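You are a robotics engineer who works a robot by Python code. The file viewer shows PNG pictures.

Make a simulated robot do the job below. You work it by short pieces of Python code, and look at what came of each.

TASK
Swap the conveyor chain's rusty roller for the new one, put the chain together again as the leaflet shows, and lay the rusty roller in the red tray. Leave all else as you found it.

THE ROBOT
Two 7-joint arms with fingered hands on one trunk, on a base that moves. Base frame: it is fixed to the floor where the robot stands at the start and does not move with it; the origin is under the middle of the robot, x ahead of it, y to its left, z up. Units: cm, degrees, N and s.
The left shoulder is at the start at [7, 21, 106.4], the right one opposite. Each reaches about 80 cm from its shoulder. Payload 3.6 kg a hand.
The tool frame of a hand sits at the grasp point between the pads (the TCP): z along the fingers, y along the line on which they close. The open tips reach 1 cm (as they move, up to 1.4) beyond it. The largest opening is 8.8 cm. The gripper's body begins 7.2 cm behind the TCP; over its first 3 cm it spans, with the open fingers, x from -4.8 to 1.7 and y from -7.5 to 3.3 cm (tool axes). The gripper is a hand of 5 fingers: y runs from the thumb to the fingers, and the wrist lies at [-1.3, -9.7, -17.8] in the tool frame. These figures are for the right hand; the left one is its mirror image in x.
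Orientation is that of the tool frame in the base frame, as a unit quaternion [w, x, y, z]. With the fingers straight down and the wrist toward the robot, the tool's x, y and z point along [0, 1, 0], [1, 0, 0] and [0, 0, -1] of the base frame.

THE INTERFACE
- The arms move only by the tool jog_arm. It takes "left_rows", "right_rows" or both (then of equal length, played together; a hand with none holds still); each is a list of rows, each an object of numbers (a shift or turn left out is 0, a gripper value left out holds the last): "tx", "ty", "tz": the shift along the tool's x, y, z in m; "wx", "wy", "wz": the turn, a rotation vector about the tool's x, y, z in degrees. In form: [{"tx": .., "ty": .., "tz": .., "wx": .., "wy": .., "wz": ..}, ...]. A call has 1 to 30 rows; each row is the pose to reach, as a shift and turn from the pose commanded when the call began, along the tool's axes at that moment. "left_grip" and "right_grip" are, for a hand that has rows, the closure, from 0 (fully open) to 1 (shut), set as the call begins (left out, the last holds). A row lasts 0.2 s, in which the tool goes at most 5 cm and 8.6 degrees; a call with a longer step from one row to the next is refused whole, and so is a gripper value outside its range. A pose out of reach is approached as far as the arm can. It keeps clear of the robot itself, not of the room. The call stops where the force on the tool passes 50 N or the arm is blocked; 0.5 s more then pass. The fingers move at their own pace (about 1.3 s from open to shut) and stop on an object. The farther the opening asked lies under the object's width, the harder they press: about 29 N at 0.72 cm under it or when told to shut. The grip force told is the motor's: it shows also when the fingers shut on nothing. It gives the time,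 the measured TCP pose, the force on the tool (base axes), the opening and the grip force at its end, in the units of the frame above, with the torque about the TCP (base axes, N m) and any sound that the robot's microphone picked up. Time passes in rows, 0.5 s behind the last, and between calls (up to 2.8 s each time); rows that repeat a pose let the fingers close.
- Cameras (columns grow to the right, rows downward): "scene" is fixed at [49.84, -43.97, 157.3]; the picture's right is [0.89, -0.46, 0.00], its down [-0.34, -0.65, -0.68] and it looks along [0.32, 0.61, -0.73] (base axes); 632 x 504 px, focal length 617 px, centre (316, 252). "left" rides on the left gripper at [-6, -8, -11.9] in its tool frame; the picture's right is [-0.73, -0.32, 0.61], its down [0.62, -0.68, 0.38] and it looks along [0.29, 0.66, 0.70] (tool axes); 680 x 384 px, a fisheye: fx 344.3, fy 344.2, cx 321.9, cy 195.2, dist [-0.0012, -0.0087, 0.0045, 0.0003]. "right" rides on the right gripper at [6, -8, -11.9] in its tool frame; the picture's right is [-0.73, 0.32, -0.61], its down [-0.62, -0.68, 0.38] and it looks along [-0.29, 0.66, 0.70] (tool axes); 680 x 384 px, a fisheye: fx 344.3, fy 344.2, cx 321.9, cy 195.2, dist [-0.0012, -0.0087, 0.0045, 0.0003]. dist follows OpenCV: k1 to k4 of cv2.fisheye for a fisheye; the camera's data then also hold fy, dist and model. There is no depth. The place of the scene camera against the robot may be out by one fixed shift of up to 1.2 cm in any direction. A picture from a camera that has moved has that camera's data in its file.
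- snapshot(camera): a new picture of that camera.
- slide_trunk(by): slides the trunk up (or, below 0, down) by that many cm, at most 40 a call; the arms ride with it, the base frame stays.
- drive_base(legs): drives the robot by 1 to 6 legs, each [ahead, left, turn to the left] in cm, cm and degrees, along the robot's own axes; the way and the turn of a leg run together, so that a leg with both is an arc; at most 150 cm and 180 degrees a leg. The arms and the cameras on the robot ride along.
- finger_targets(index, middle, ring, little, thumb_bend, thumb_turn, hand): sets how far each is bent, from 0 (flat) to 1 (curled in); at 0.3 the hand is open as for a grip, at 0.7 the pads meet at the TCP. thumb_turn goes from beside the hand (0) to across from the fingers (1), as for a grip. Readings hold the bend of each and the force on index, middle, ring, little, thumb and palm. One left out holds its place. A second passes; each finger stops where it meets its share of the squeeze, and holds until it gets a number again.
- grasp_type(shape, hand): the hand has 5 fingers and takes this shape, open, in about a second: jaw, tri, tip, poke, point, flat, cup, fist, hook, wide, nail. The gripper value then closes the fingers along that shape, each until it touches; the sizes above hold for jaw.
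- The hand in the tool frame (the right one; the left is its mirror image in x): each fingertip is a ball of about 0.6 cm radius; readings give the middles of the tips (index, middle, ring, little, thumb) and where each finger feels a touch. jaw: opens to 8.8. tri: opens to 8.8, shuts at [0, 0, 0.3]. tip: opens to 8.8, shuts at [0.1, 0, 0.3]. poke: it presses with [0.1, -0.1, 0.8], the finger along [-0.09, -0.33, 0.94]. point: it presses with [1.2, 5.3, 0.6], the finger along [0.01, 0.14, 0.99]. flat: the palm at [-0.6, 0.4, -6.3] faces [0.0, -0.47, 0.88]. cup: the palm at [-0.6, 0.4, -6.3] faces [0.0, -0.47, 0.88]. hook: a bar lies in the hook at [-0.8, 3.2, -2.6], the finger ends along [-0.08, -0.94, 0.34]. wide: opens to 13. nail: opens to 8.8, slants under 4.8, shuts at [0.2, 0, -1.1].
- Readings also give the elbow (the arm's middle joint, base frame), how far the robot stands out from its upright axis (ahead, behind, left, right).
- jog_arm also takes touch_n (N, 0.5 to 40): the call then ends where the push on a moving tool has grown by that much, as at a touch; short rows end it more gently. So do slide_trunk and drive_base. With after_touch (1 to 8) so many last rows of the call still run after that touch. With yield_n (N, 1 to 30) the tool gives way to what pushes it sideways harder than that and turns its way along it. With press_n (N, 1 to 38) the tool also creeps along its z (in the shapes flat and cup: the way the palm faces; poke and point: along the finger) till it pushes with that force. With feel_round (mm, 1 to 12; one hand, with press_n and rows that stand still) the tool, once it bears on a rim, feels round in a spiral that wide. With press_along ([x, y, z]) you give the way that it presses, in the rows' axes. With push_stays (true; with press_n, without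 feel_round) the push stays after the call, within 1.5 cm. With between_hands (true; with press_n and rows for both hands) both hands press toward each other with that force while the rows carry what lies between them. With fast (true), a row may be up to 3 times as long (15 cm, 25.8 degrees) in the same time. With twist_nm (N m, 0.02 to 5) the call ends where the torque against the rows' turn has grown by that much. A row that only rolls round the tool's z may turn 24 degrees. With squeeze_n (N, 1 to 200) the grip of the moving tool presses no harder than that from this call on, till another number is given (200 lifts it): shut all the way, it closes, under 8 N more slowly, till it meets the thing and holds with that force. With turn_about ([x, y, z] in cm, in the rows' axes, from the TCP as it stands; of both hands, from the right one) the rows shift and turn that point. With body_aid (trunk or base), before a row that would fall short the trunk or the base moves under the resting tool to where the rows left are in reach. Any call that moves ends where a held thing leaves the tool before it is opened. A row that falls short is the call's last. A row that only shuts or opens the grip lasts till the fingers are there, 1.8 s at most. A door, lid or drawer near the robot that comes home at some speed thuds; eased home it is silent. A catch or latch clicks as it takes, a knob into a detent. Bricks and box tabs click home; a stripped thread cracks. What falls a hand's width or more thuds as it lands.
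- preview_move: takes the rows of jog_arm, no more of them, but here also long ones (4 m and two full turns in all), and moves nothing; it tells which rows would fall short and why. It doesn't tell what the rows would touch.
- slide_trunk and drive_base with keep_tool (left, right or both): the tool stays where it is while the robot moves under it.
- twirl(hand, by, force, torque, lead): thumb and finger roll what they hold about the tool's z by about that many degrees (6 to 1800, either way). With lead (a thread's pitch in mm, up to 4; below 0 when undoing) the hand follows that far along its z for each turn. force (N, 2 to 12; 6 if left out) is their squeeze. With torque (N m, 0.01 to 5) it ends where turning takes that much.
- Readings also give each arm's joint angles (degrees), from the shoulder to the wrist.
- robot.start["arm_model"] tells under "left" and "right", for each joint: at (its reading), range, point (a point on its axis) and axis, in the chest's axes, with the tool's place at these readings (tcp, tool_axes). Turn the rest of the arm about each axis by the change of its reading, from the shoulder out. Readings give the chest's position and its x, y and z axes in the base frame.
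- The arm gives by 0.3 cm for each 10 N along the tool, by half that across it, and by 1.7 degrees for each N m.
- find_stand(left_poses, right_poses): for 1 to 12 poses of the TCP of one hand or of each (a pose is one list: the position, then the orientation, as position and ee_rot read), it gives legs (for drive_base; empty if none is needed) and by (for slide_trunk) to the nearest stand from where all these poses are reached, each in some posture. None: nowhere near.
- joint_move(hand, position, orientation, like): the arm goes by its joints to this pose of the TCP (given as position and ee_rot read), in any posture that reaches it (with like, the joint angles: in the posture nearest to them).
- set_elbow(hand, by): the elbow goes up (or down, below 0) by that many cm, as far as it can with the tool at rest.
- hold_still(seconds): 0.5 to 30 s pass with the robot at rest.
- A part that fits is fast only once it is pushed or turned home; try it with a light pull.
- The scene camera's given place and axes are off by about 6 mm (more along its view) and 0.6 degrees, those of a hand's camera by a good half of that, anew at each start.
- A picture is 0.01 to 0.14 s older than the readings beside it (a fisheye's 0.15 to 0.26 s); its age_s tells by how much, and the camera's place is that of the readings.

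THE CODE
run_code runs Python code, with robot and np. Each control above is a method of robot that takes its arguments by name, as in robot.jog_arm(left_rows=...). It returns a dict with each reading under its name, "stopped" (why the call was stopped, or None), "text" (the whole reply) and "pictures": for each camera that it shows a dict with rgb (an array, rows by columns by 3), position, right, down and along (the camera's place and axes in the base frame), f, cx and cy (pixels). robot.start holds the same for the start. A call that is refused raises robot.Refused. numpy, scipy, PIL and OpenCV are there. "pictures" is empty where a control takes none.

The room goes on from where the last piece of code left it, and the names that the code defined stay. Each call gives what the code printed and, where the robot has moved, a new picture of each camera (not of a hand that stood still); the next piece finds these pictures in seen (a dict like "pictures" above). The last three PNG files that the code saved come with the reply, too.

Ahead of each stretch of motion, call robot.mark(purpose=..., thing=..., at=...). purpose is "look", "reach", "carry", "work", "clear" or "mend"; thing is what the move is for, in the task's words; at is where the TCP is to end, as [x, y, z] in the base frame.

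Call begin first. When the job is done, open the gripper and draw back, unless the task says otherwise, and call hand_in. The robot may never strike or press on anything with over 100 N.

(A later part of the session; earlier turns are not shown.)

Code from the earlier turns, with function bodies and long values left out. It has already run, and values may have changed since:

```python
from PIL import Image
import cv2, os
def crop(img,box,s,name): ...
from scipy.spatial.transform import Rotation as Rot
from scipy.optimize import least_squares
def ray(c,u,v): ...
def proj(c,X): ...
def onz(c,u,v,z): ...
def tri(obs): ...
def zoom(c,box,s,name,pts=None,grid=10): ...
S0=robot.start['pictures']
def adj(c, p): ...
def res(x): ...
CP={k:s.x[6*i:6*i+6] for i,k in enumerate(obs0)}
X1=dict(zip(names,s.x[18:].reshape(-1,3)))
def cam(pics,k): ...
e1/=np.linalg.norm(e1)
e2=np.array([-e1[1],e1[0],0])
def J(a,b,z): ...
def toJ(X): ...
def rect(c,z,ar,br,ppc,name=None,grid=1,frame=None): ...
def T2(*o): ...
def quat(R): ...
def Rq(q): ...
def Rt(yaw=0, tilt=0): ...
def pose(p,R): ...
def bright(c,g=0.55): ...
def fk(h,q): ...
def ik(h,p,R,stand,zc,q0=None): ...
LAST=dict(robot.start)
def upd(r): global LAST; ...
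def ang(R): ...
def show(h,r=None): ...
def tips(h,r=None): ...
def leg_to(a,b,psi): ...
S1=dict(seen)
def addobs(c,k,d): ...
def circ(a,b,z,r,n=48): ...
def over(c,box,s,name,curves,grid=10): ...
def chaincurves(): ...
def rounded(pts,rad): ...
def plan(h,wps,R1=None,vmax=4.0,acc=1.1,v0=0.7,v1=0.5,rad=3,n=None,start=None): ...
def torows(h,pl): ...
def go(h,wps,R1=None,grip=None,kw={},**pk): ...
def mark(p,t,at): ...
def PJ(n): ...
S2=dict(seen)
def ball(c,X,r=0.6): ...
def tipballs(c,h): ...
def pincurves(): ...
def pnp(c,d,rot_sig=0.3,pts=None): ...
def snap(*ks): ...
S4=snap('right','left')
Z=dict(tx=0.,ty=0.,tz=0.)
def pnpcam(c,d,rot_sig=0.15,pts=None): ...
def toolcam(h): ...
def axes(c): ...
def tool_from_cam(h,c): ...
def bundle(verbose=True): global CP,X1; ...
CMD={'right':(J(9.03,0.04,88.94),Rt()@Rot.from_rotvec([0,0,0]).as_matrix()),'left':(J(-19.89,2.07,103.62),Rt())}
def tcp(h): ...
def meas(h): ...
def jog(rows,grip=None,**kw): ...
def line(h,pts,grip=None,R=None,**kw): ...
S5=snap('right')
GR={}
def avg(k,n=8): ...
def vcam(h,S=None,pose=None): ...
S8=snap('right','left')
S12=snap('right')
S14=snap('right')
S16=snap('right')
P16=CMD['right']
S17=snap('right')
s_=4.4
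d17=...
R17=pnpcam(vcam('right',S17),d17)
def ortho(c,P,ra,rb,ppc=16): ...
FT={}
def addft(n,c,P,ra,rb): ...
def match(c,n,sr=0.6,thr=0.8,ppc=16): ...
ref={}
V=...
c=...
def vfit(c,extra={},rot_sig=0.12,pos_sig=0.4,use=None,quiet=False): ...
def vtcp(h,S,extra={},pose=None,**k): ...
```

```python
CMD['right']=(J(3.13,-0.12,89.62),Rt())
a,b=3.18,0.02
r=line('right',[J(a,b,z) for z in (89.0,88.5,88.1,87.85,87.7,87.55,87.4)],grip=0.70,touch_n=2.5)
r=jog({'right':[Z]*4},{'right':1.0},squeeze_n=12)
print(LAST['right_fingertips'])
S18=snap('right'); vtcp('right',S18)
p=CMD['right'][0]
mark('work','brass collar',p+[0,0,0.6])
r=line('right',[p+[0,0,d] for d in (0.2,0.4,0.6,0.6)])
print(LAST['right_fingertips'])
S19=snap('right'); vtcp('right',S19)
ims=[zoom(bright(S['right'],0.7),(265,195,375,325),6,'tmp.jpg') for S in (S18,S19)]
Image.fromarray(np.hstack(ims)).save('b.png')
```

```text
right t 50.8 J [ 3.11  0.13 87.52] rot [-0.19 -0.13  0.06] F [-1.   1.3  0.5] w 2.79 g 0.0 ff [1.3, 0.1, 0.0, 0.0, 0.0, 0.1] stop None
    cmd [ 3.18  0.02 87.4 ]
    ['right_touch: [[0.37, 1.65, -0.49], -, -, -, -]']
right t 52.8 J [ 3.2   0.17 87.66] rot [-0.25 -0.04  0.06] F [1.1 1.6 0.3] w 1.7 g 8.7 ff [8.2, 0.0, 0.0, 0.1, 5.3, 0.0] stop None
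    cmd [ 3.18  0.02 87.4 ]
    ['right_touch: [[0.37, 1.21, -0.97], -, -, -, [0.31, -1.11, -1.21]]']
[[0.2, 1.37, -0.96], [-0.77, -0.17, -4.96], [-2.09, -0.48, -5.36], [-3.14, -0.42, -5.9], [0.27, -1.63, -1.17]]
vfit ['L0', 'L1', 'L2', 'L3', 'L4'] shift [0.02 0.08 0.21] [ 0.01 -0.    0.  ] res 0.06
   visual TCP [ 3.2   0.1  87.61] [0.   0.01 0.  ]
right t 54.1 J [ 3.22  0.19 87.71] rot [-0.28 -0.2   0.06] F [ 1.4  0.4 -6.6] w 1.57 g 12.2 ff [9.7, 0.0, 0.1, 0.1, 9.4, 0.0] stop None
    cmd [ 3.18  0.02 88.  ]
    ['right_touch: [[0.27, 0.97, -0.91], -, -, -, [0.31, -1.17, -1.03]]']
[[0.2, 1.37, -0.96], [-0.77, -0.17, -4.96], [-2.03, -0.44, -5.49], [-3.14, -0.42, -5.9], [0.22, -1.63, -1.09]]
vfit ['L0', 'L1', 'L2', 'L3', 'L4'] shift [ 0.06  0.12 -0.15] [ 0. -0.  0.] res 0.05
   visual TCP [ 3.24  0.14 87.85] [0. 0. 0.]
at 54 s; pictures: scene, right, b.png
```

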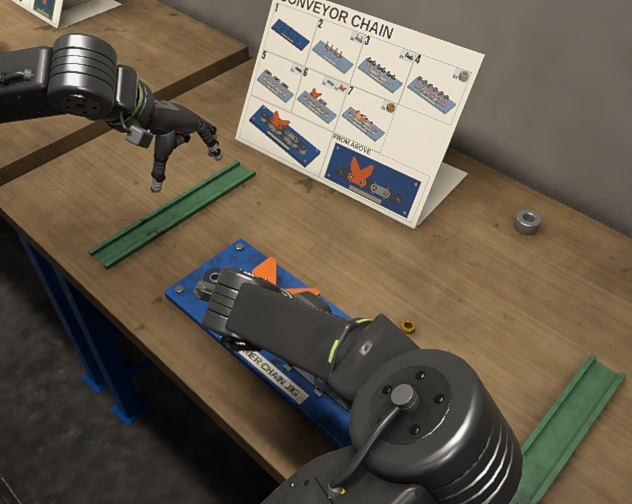

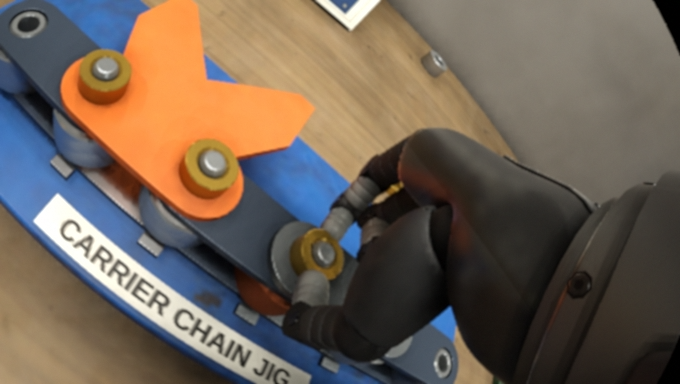

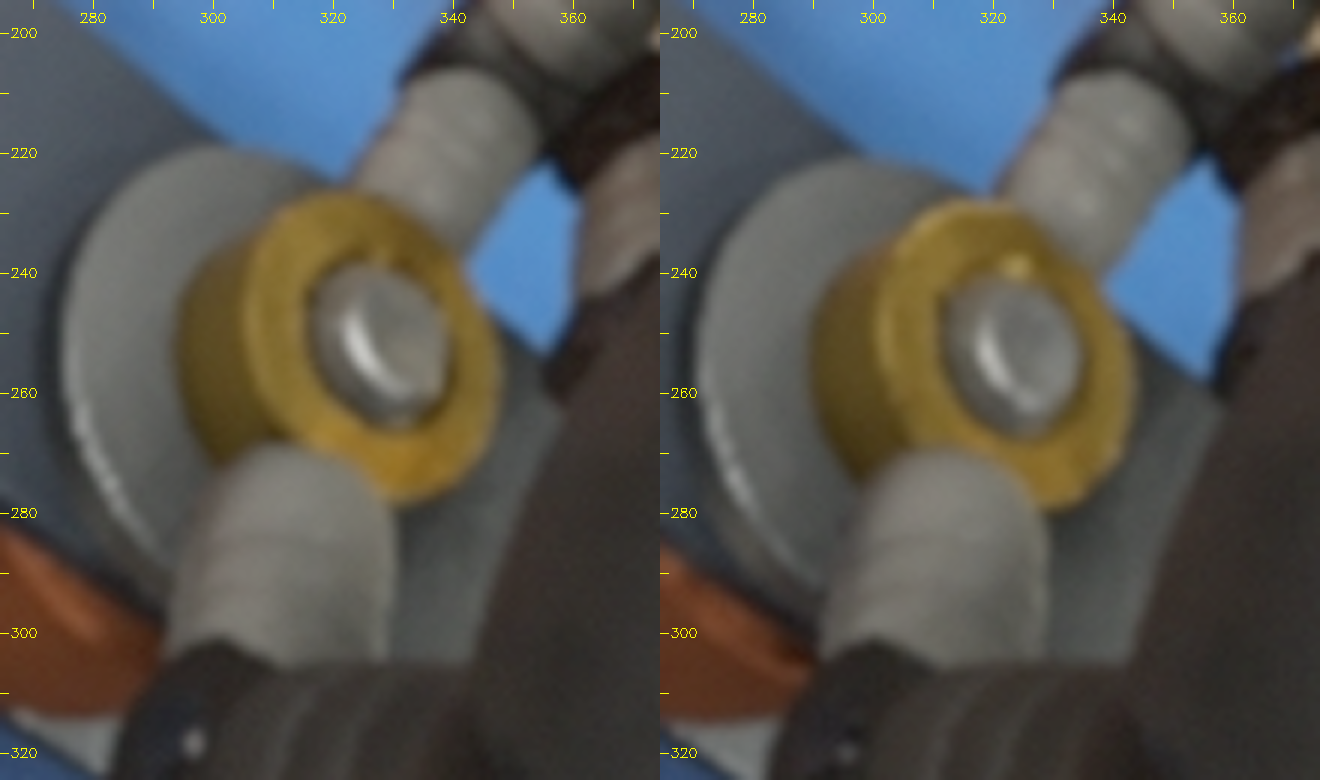

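```python
p=CMD['right'][0]
r=line('right',[p+[0,0,d] for d in (0,0,0,0.1,0.2,0.3,0.3)],grip=1.0,squeeze_n=20)
print(LAST['right_fingertips'])
S20=snap('right'); vtcp('right',S20)
ims=[zoom(bright(S['right'],0.7),(265,195,375,325),6,'tmp.jpg') for S in (S19,S20)]
Image.fromarray(np.hstack(ims)).save('b.png')
```

```text
right t 55.8 J [ 3.27  0.19 88.28] rot [-0.09 -0.07  0.06] F [ 1.1  1.1 -0.4] w 1.4 g 9.2 ff [9.9, 0.1, 0.1, 0.0, 9.0, 0.1] stop None
    cmd [ 3.18  0.02 88.3 ]
    ['right_touch: [[0.37, 0.99, -0.82], -, -, -, [0.35, -1.17, -0.93]]', 'heard: pop']
[[0.37, 1.34, -1.02], [-0.77, -0.17, -4.96], [-2.03, -0.44, -5.49], [-3.14, -0.42, -5.9], [0.22, -1.63, -1.09]]
vfit ['L0', 'L1', 'L2', 'L3', 'L4'] shift [0.01 0.15 0.21] [ 0.01 -0.    0.  ] res 0.06
   visual TCP [ 3.18  0.18 88.51] [0. 0. 0.]
at 56 s; pictures: scene, right, b.png
```

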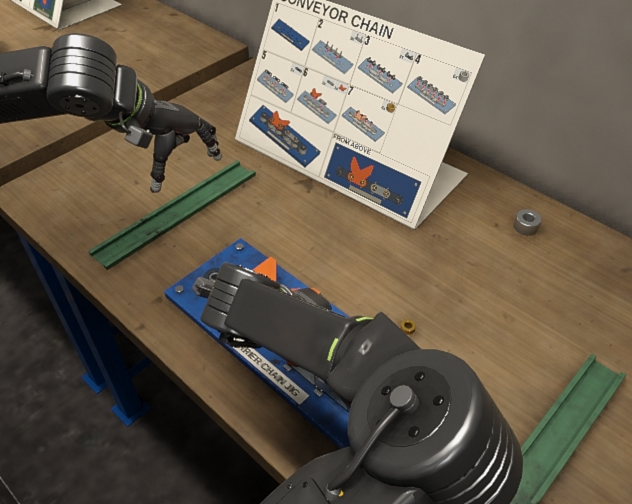

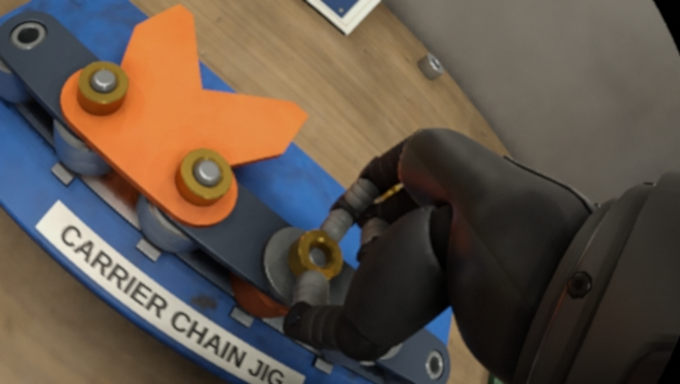

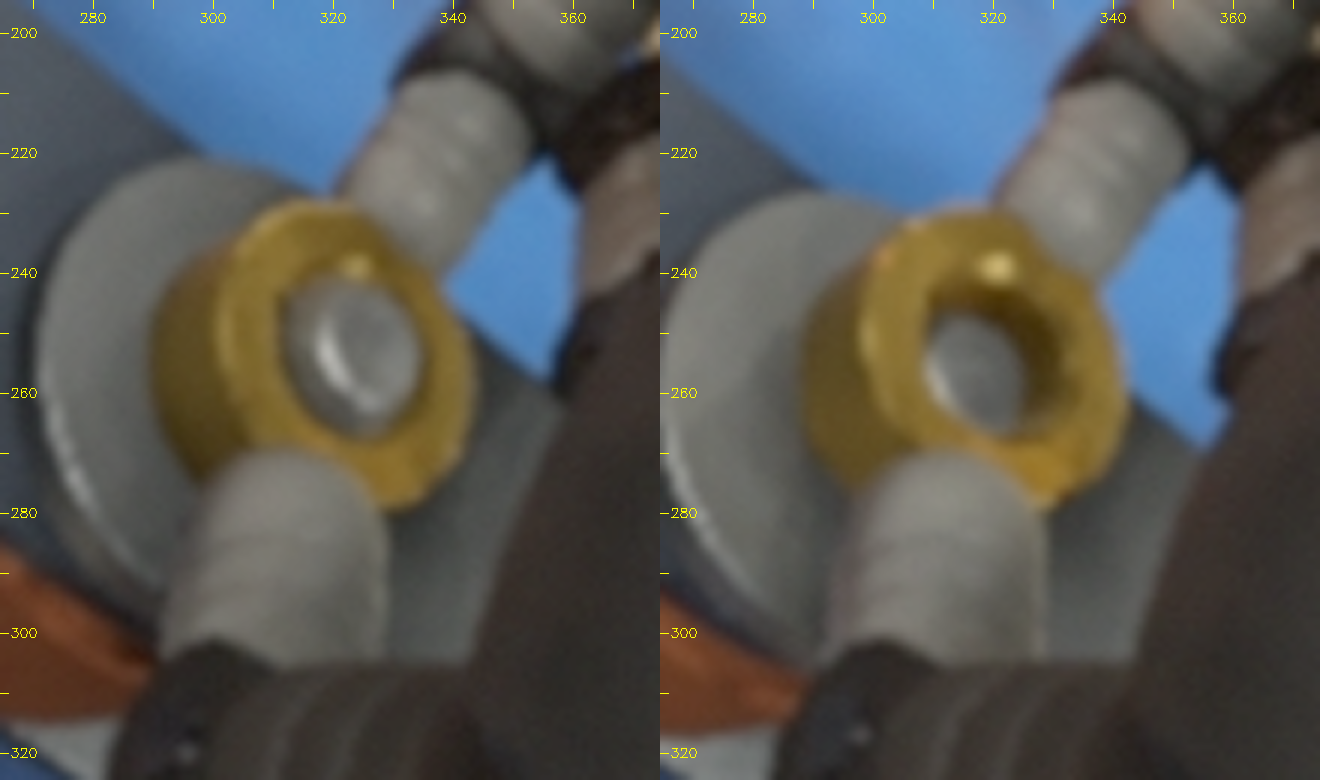

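```python
mark('carry','brass collar',J(4,16,81.7))
a,b,z=toJ(CMD['right'][0]); a+=0.03;b+=0.05
r=go('right',[J(a,b,91.6),J(4,16,90.5),J(4,16,83.2)],rad=[(1.8,3),5],vmax=2.8,acc=0.5,v0=0.4,grip=1.0,kw=dict(squeeze_n=6))
if not r['stopped']:
    r=line('right',[J(4,16,z) for z in (82.7,82.3,82.0,81.8,81.6,81.4,81.2)],touch_n=2.5)
print(LAST['right_fingertips'])
S21=snap('right')
zoom(bright(S21['right'],0.7),(265,195,375,325),6,'a.png');
```

```text
right t 58.8 J [ 4.26 16.19 83.22] rot [-0.19 -0.13  0.06] F [ 0.2 -0.5 -0.1] w 1.49 g 2.5 ff [3.7, 0.1, 0.0, 0.0, 3.8, 0.0] stop None
    cmd [ 4.  16.  83.2]
    ['right_touch: [[0.43, 0.98, -0.98], -, -, -, [0.42, -1.19, -1.09]]']
right t 61.0 J [ 4.02 16.1  81.56] rot [-0.25 -0.04  0.13] F [ 0.8 -1.   0.5] w 1.5 g 3.3 ff [5.1, 0.0, 0.0, 0.0, 4.3, 0.0] stop stopped in row 7 (right hand): the force on the tool changed by as much as was asked; the commanded pose now lies on the row's line, as far along as the tool got
    cmd [ 4.02 16.1  81.56]
    ['right_touch: [[0.44, 0.97, -0.85], -, -, -, [0.35, -1.19, -1.12]]', "stopped in row 7 (right hand): the force on the tool changed by as much as was asked; the commanded pose now lies on the row's line, as far along as the tool got"]
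[[0.37, 1.34, -1.02], [-0.7, -0.29, -4.48], [-2.01, -0.49, -5.2], [-3.09, -0.57, -5.69], [0.22, -1.63, -1.09]]
at 61 s; pictures: scene, right, a.png
```

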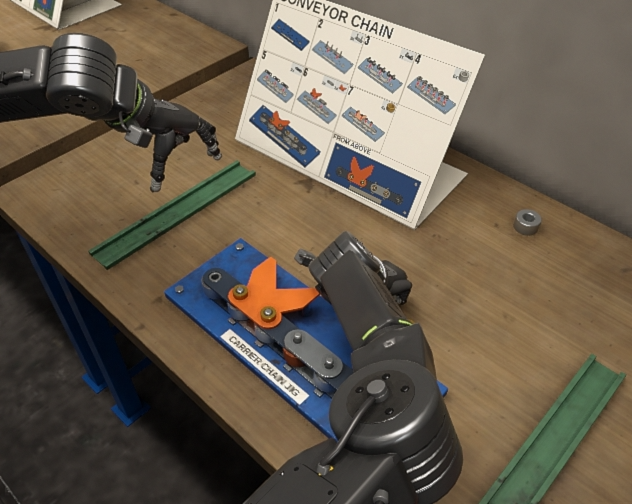

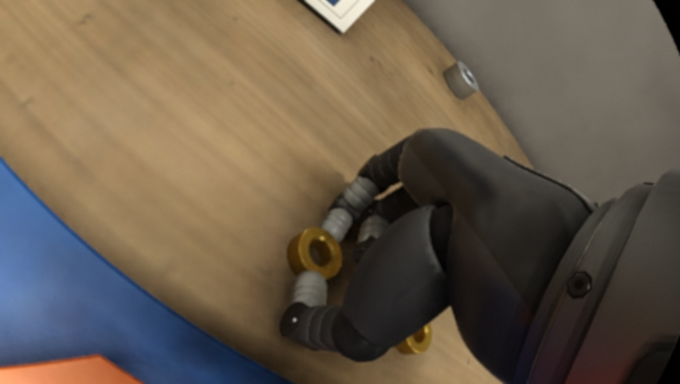

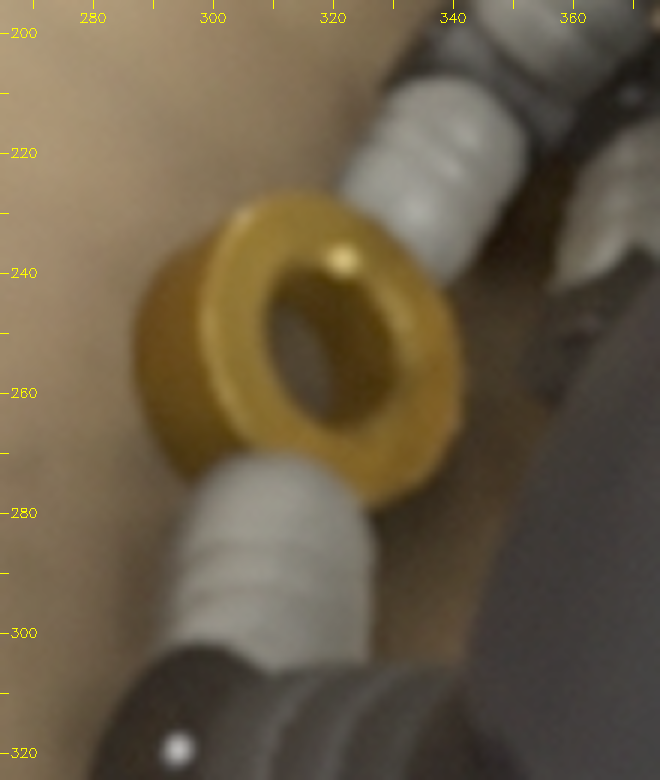

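```python
PUT={'c4':(P16,S16)}
mark('clear','brass collar',J(4.02,16.1,84))
r=jog({'right':[Z]},{'right':0.67})
PUT['c3']=(CMD['right'],snap('right'))
mark('reach','grey outer plate',J(5.93,0,88.25))
r=go('right',[J(4.02,16.1,91),J(5.93,0,94),J(5.93,0,92)],rad=[5,3])
r=upd(robot.grasp_type(shape='tri',hand='right'))
S22=snap('right'); p,R,c=vtcp('right',S22)
def stadium(a0,a1,b,z,r,n=24):
    t=np.linspace(-np.pi/2,np.pi/2,n)
    return [J(a1+r*np.cos(u),b+r*np.sin(u),z) for u in t]+[J(x,b+r,z) for x in np.linspace(a1,a0,n)]+[J(a0-r*np.cos(u),b-r*np.sin(u),z) for u in t]+[J(x,b-r,z) for x in np.linspace(a0,a1,n)]
over(bright(c,0.8),(170,180,350,350),7,'a.png',[stadium(3.03,8.82,-0.04,88.1,1.75),stadium(3.03,8.82,-0.04,87.65,1.75),circ(3.03,-0.06,89.34,0.38,12),circ(8.82,-0.02,89.34,0.38,12)]);
```

```text
right t 62.7 J [ 4.05 16.07 81.54] rot [-0.19 -0.13  0.06] F [1.  0.5 0. ] w 3.12 g 0.0 ff [0.1, 0.0, 0.0, 0.1, 0.0, 0.0] stop None
    cmd [ 4.02 16.1  81.56]
right t 65.1 J [ 6.12 -0.13 91.82] rot [-0.16  0.03  0.06] F [-0.8  0.9  0.4] w 3.0 g 0.0 ff [0.0, 0.0, 0.0, 0.0, 0.1, 0.0] stop None
    cmd [ 5.93 -0.   92.  ]
vfit ['L0', 'L1', 'L2', 'L3', 'L4', 'L5'] shift [ 0.01 -0.07 -0.05] [-0.    0.    0.03] res 0.13
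   visual TCP [ 5.94 -0.06 91.95] [-0.   -0.    0.03]
at 67 s; pictures: scene, right, a.png
```

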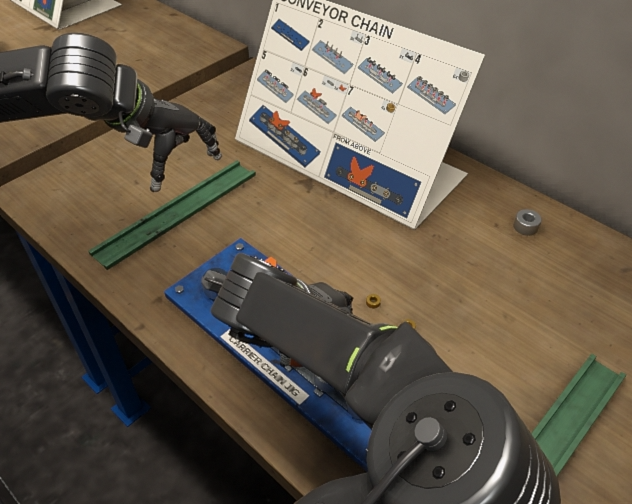

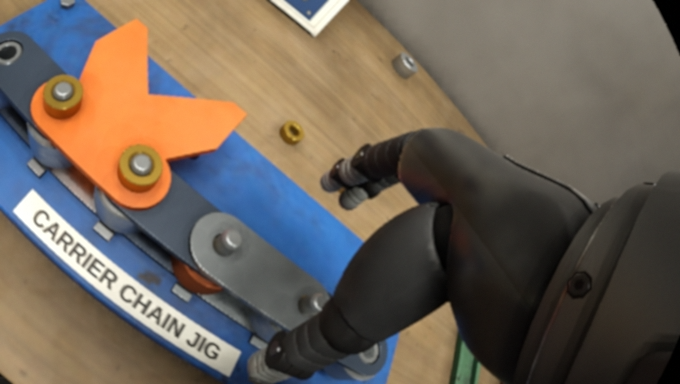

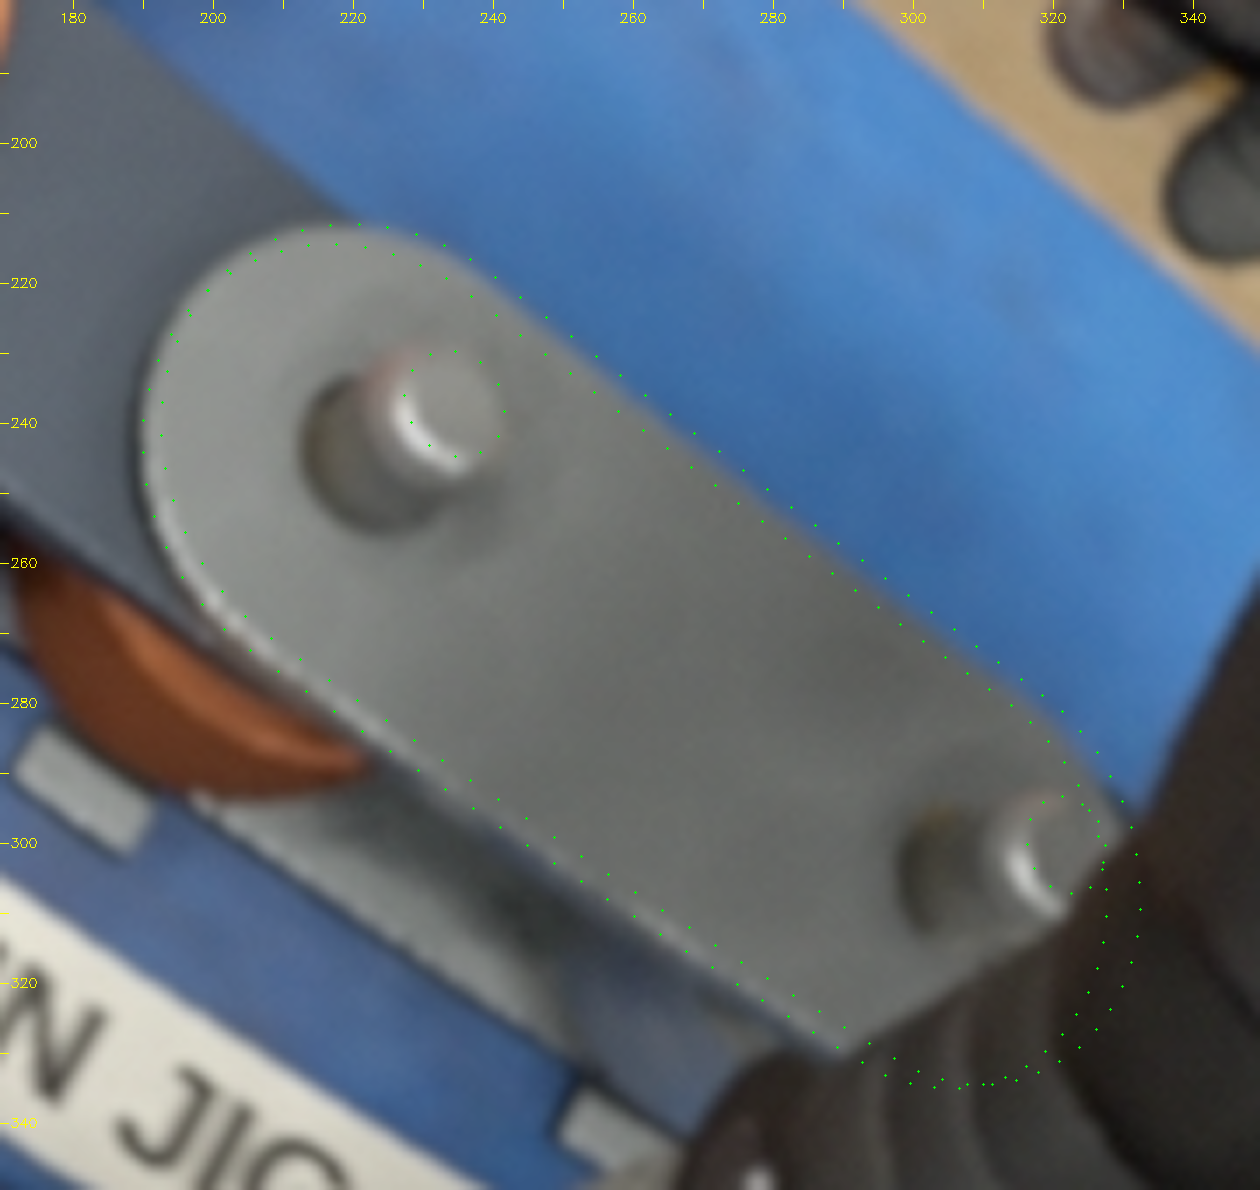

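```python
CMD['right']=(p,Rt())
r=go('right',[J(5.93,-0.05,88.1)],grip=0.46,vmax=1.0,v0=0.5,v1=0.2,acc=0.3)
r=jog({'right':[Z]*2},{'right':1.0},squeeze_n=10)
print(LAST['right_fingertips'])
S23=snap('right'); GR['grey']=vtcp('right',S23)
p=CMD['right'][0]
mark('carry','grey outer plate',p+[0,0,0.6])
r=line('right',[p+[0,0,d] for d in (0.2,0.4,0.6,0.6)])
print(LAST['right_fingertips'])
S24=snap('right'); vtcp('right',S24)
ims=[zoom(bright(S['right'],0.7),(200,160,400,350),3.6,'tmp.jpg') for S in (S23,S24)]
Image.fromarray(np.hstack(ims)).save('b.png')
```

```text
right t 70.1 J [ 5.88 -0.1  87.94] rot [-0.19 -0.13  0.06] F [ 0.6 -0.1 -0.6] w 4.68 g 0.0 ff [0.0, 0.0, 0.0, 0.0, 0.1, 0.0] stop None
    cmd [ 5.93 -0.05 88.1 ]
right t 72.0 J [ 5.88 -0.07 87.92] rot [-0.19 -0.13  0.06] F [0.2 2.2 0.2] w 3.13 g 9.8 ff [5.9, 4.4, 0.0, 0.0, 8.2, 0.0] stop None
    cmd [ 5.93 -0.05 88.1 ]
    ['right_touch: [[0.73, 1.82, 0.3], [-0.71, 1.82, 0.3], -, -, [-0.02, -1.78, 0.22]]']
[[0.69, 2.15, 0.34], [-0.74, 2.12, 0.23], [-2.07, -0.59, -5.13], [-3.11, -0.55, -5.67], [-0.02, -2.23, 0.19]]
vfit ['L1', 'L2', 'L3', 'L4', 'L5'] shift [-0.04  0.06  0.01] [-0.   -0.    0.04] res 0.1
   visual TCP [ 5.88  0.02 88.11] [ 0.   -0.    0.04]
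right t 73.0 J [ 5.88 -0.01 88.51] rot [-0.19 -0.13  0.06] F [ 0.   3.4 -3. ] w 3.11 g 10.1 ff [6.1, 4.6, 0.0, 0.1, 7.8, 0.1] stop None
    cmd [ 5.93 -0.05 88.7 ]
    ['right_touch: [[0.68, 1.82, 0.44], [-0.65, 1.83, 0.22], -, -, [-0.02, -1.75, 0.19]]']
[[0.72, 2.11, 0.41], [-0.66, 2.24, 0.25], [-2.12, -0.4, -5.48], [-3.08, -0.5, -5.91], [-0.02, -2.23, 0.19]]
vfit ['L1', 'L2', 'L3', 'L4', 'L5'] shift [-0.01  0.04 -0.25] [-0.   -0.    0.03] res 0.1
   visual TCP [ 5.92 -0.01 88.45] [-0.   -0.    0.03]
at 73 s; pictures: scene, right, b.png
```

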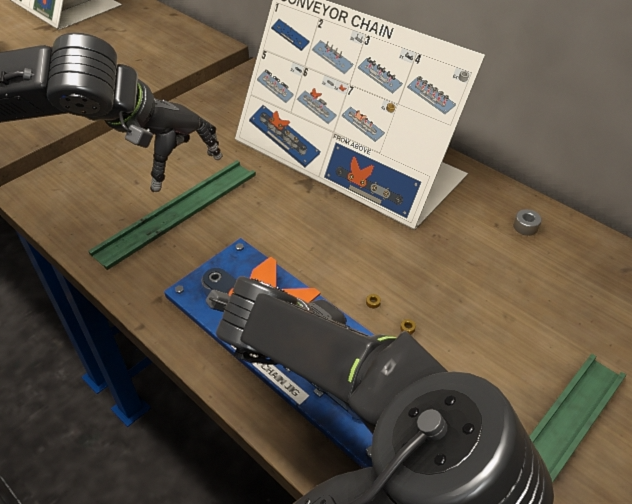

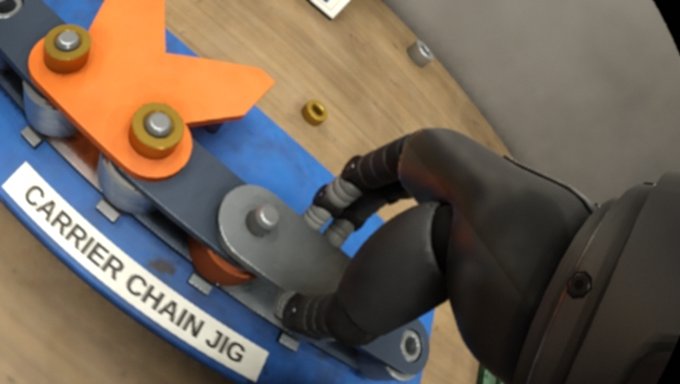

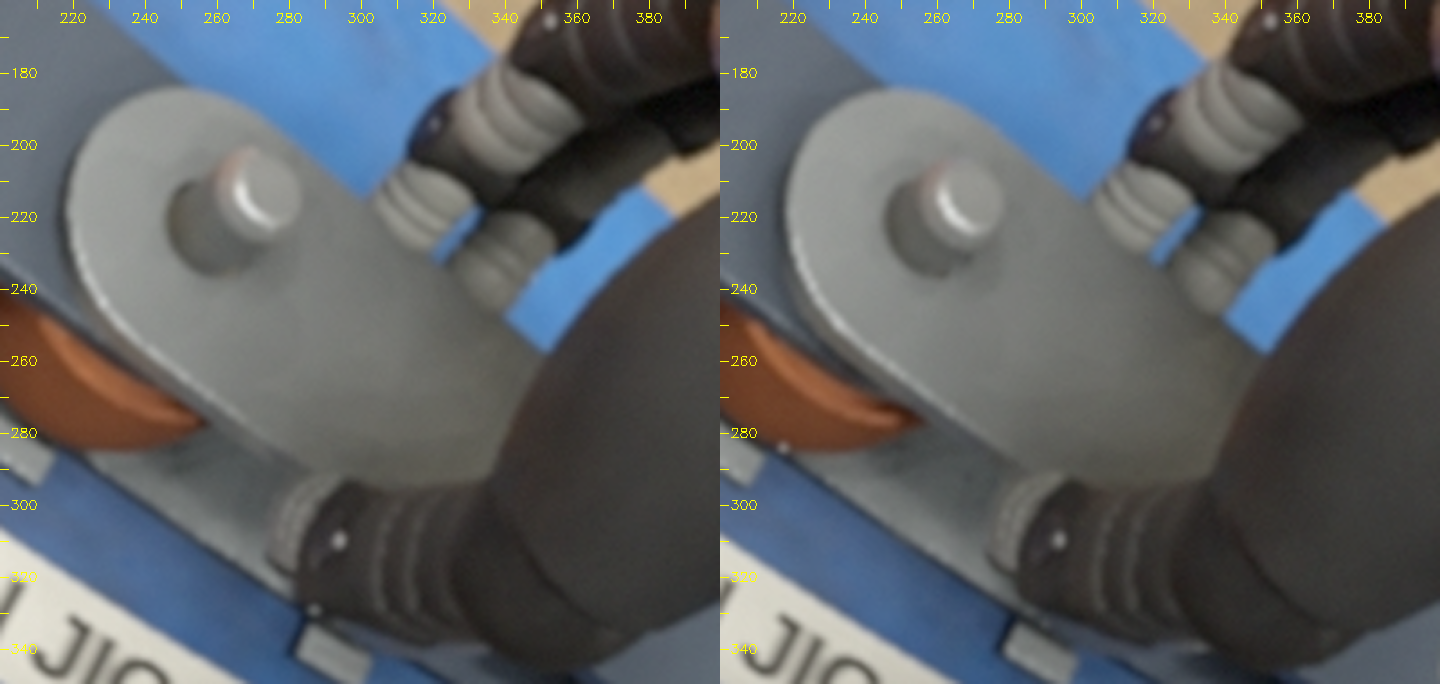

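```python
def go2(wl,wr,grip={},kw={},pl={},pr={},Rl=None,Rr=None):
    n=max(len(plan('left',wl,Rl,**pl)),len(plan('right',wr,Rr,**pr)))
    return jog({'left':torows('left',plan('left',wl,Rl,n=n,**pl)),'right':torows('right',plan('right',wr,Rr,n=n,**pr))},grip,**kw)
a,b,z=toJ(CMD['right'][0]); b+=0.1
mark('carry','grey outer plate',J(34.9,0,83.55))
plr=plan('right',[J(a,b,92),J(34.9,0,91),J(34.9,0,85.3)],rad=[(1.7,4),4.5],vmax=3.5,acc=0.5,v0=0.35)
n=len(plr); print(n)
pll=plan('left',[J(-10,0,97),J(-8.66,0.04,91)],rad=4,n=n-6)
pll=[CMD['left']]*6+pll
r=jog({'left':torows('left',pll),'right':torows('right',plr)})
r=upd(robot.grasp_type(shape='nail',hand='left'))
S25=snap('right','left'); print(LAST['right_fingertips'],LAST['left_fingertips'])
pL,RL,cL=vtcp('left',S25)
over(bright(cL,0.8),(260,120,560,384),4.5,'a.png',pincurves()+[ball(cL,pL+RL@np.array(t)) for t in np.array(LAST['left_fingertips'])[[0,4]]])
c=vcam('right',S25)
rect(c,83.0,(26,44),(-10,14),45,'b.png');
```

```text
16
left t 77.3 J [-8.5   0.05 91.11] rot [-0.16  0.03 -0.03] F [0.1 0.9 0.2] w 8.6 g 0.1 ff [0.0, 0.0, 0.1, 0.1, 0.0, 0.1] stop None
    cmd [-8.66  0.04 91.  ]
right t 77.3 J [35.12  0.12 85.15] rot [-0.09 -0.07  0.13] F [ 0.9 -0.  -1.5] w 2.95 g 10.2 ff [4.8, 4.3, 0.0, 0.0, 9.0, 0.1] stop None
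    cmd [34.9  0.  85.3]
    ['right_touch: [[0.75, 1.75, 0.38], [-0.77, 1.74, 0.3], -, -, [0.0, -1.79, 0.16]]']
[[0.75, 2.16, 0.42], [-0.77, 2.06, 0.3], [-2.12, -0.4, -5.48], [-3.08, -0.5, -5.91], [0.13, -2.34, 0.21]] [[-0.02, 4.8, 0.27], [0.8, -0.31, -3.57], [2.08, -0.59, -4.59], [3.09, -0.68, -5.16], [-0.01, -5.0, 0.05]]
vfit ['L0', 'L1', 'L2', 'L3', 'L4', 'L5'] shift [ 0.01 -0.06  0.13] [-0.01 -0.    0.08] res 0.13
   visual TCP [-8.65 -0.02 91.13] [-0.   -0.01  0.08]
at 78 s; pictures: scene, right, left, a.png, b.png
```

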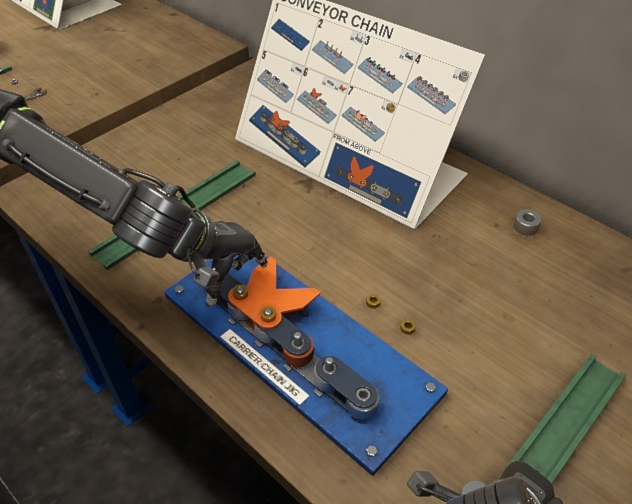

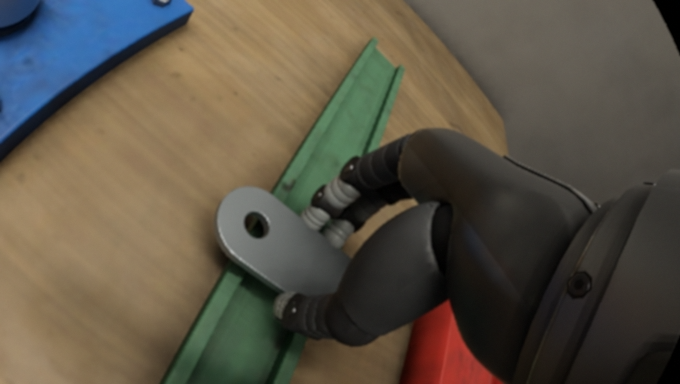

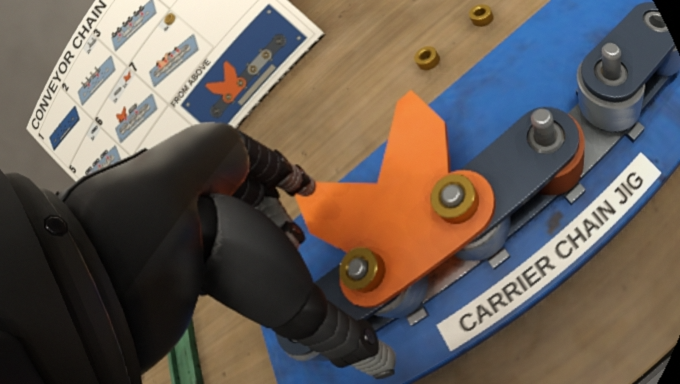

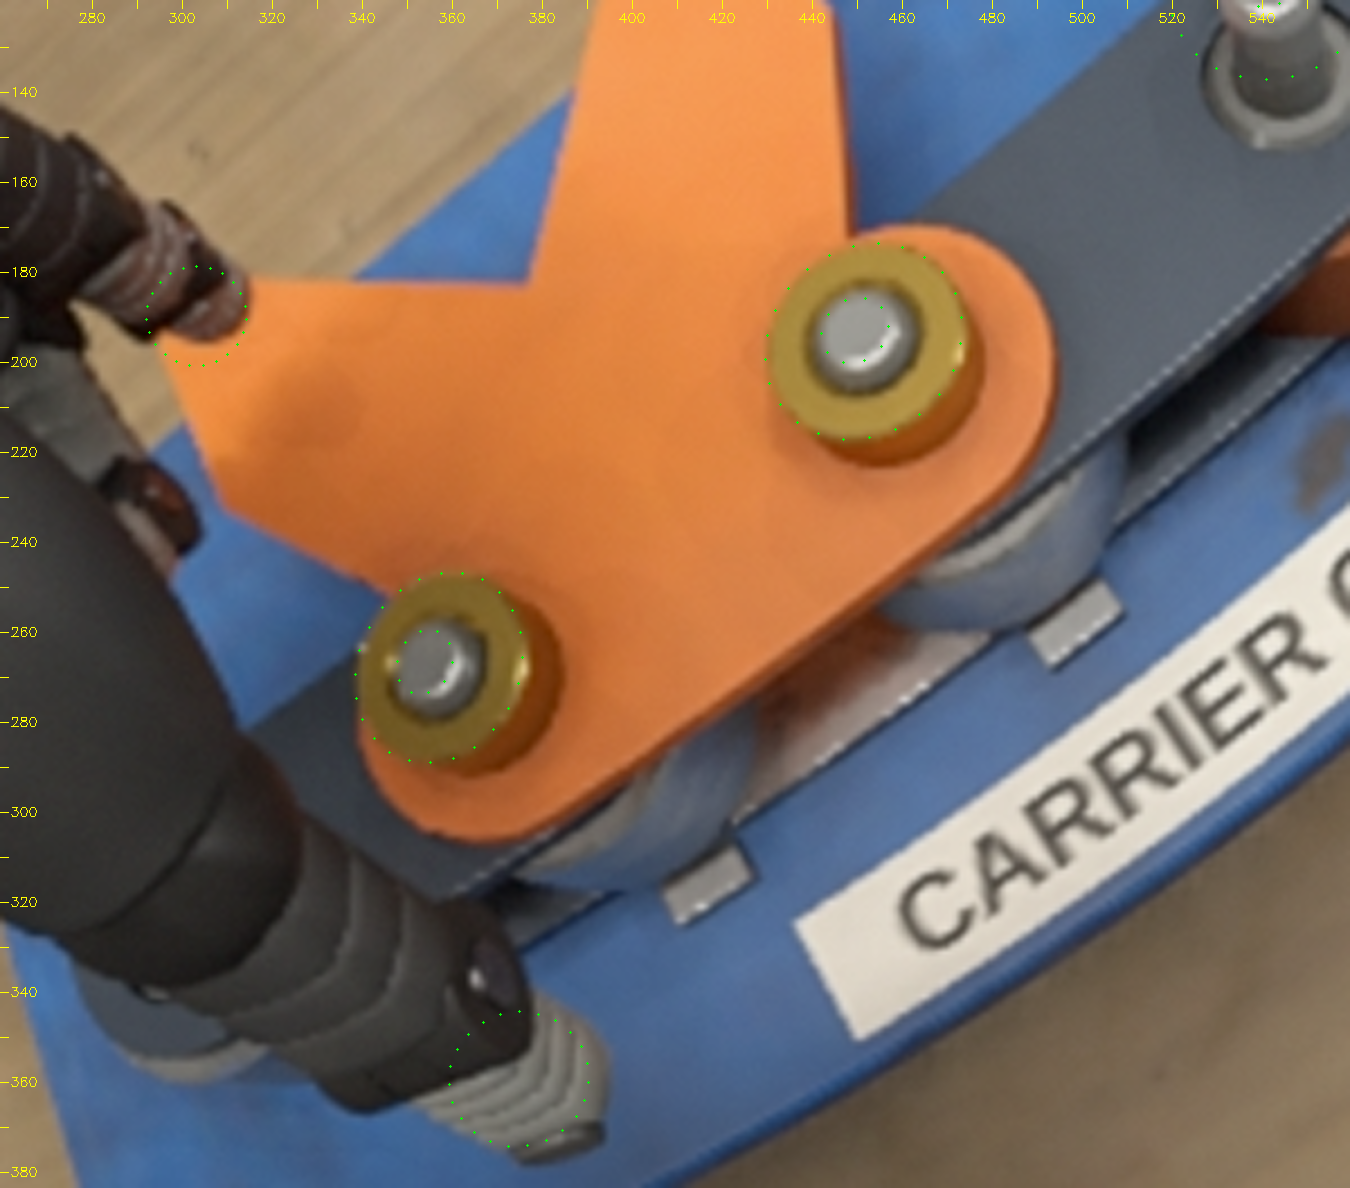

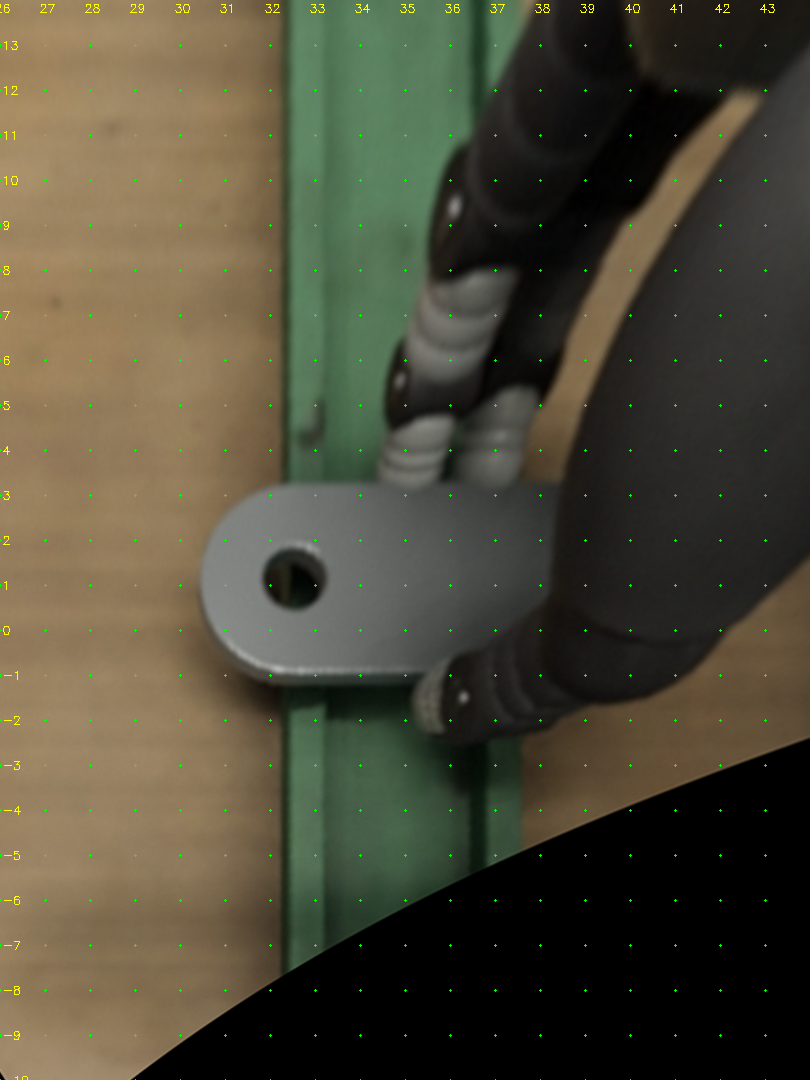

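```python
INH={'grey':S25['right']}
r=line('right',[J(34.95,0,z) for z in (84.8,84.3,84.0,83.8,83.6,83.4,83.2,83.0)],touch_n=3)
print(LAST['right_fingertips'])
S26=snap('right')
if r['stopped']:
    mark('clear','grey outer plate',J(34.95,0,90))
    r=jog({'right':[Z]},{'right':0.46})
    PUT['grey']=(CMD['right'],snap('right'))
    ims=[zoom(bright(S['right'],0.8),(200,160,400,350),3.6,'tmp.jpg') for S in (S26,PUT['grey'][1])]
    Image.fromarray(np.hstack(ims)).save('b.png')
```

```text
right t 80.3 J [35.06  0.14 83.58] rot [ 0.    0.   -0.03] F [0.  0.6 1.2] w 2.95 g 10.0 ff [5.2, 4.3, 0.0, 0.0, 9.2, 0.0] stop stopped in row 8 (right hand): the force on the tool changed by as much as was asked; the commanded pose now lies on the row's line, as far along as the tool got
    cmd [35.06  0.14 83.58]
    ['right_touch: [[0.7, 1.72, 0.42], [-0.66, 1.78, 0.3], -, -, [-0.03, -1.9, 0.17]]', "stopped in row 8 (right hand): the force on the tool changed by as much as was asked; the commanded pose now lies on the row's line, as far along as the tool got"]
[[0.75, 2.16, 0.42], [-0.75, 2.16, 0.33], [-2.12, -0.4, -5.48], [-3.08, -0.5, -5.91], [-0.01, -2.32, 0.2]]
right t 82.0 J [35.1   0.09 83.59] rot [ 0.    0.   -0.03] F [ 0.6  0.4 -0.2] w 4.87 g 0.1 ff [0.0, 0.1, 0.1, 0.0, 0.1, 0.0] stop None
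    cmd [35.06  0.14 83.58]
at 82 s; pictures: scene, right, b.png
```

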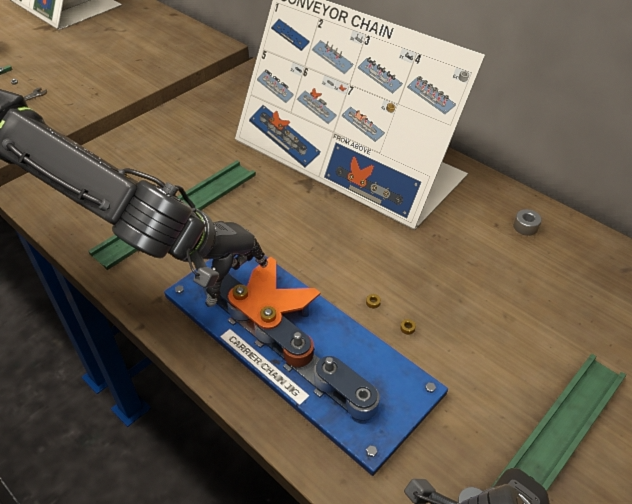

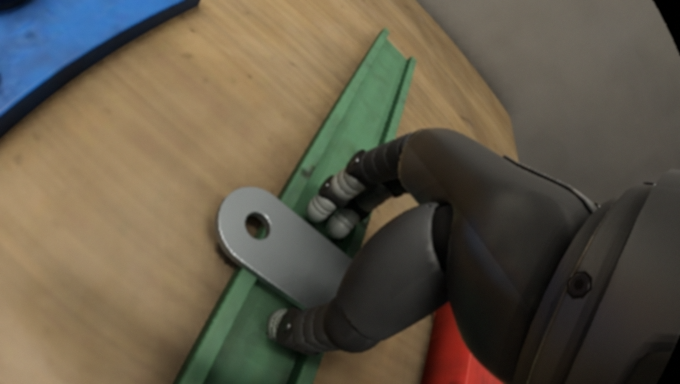

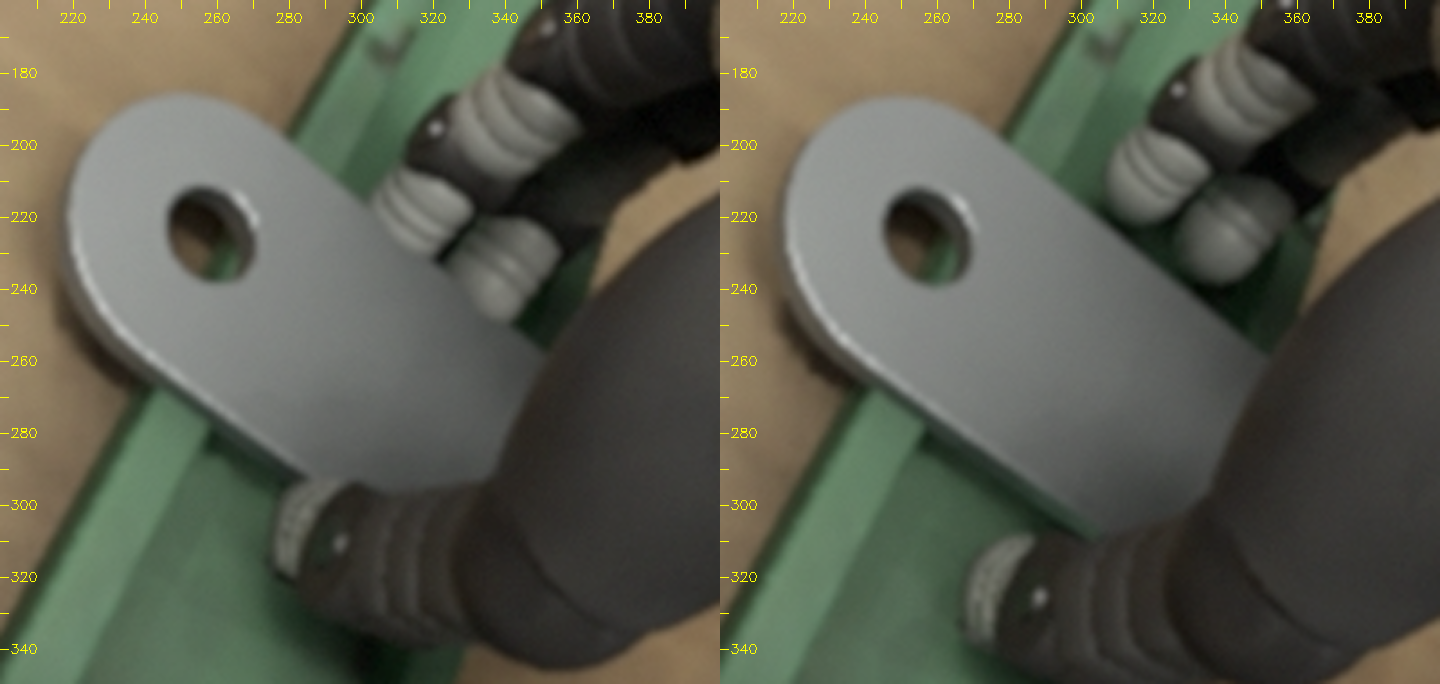

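```python
CMD['left']=(pL,Rt())
mark('reach','brass collar',J(-8.66,0.03,87.6))
r=go2([J(-8.66,0.03,89.6)],[J(35.06,0.14,92),J(30,0,97)],grip={'left':0.69},pr=dict(rad=4))
r=upd(robot.hold_still(seconds=0.5))
S27=snap('left','right'); print(LAST['left_fingertips'])
pL,RL,cL=vtcp('left',S27)
over(bright(cL,0.8),(270,170,430,340),7,'a.png',pincurves()+[ball(cL,pL+RL@np.array(t)) for t in np.array(LAST['left_fingertips'])[[0,4]]]);
```

```text
left t 84.0 J [-8.65  0.16 89.58] rot [-0.16  0.03 -0.03] F [0.3 0.2 0. ] w 2.65 g 0.1 ff [0.0, 0.0, 0.0, 0.1, 0.1, 0.0] stop None
    cmd [-8.66  0.03 89.6 ]
right t 84.0 J [30.27 -0.08 96.98] rot [ 0.    0.   -0.03] F [-0.9  0.3  0.3] w 4.88 g 0.0 ff [0.0, 0.0, 0.1, 0.0, 0.0, 0.0] stop None
    cmd [30.  0. 97.]
[[-0.2, 2.0, -0.94], [0.75, -0.28, -4.0], [2.08, -0.59, -4.59], [3.09, -0.68, -5.16], [-0.08, -1.99, -1.02]]
vfit ['L0', 'L1', 'L2', 'L3', 'L4', 'L5'] shift [ 0.07 -0.04  0.  ] [-0.01 -0.    0.07] res 0.12
   visual TCP [-8.6  -0.01 89.6 ] [-0.   -0.01  0.07]
at 85 s; pictures: scene, right, left, a.png
```

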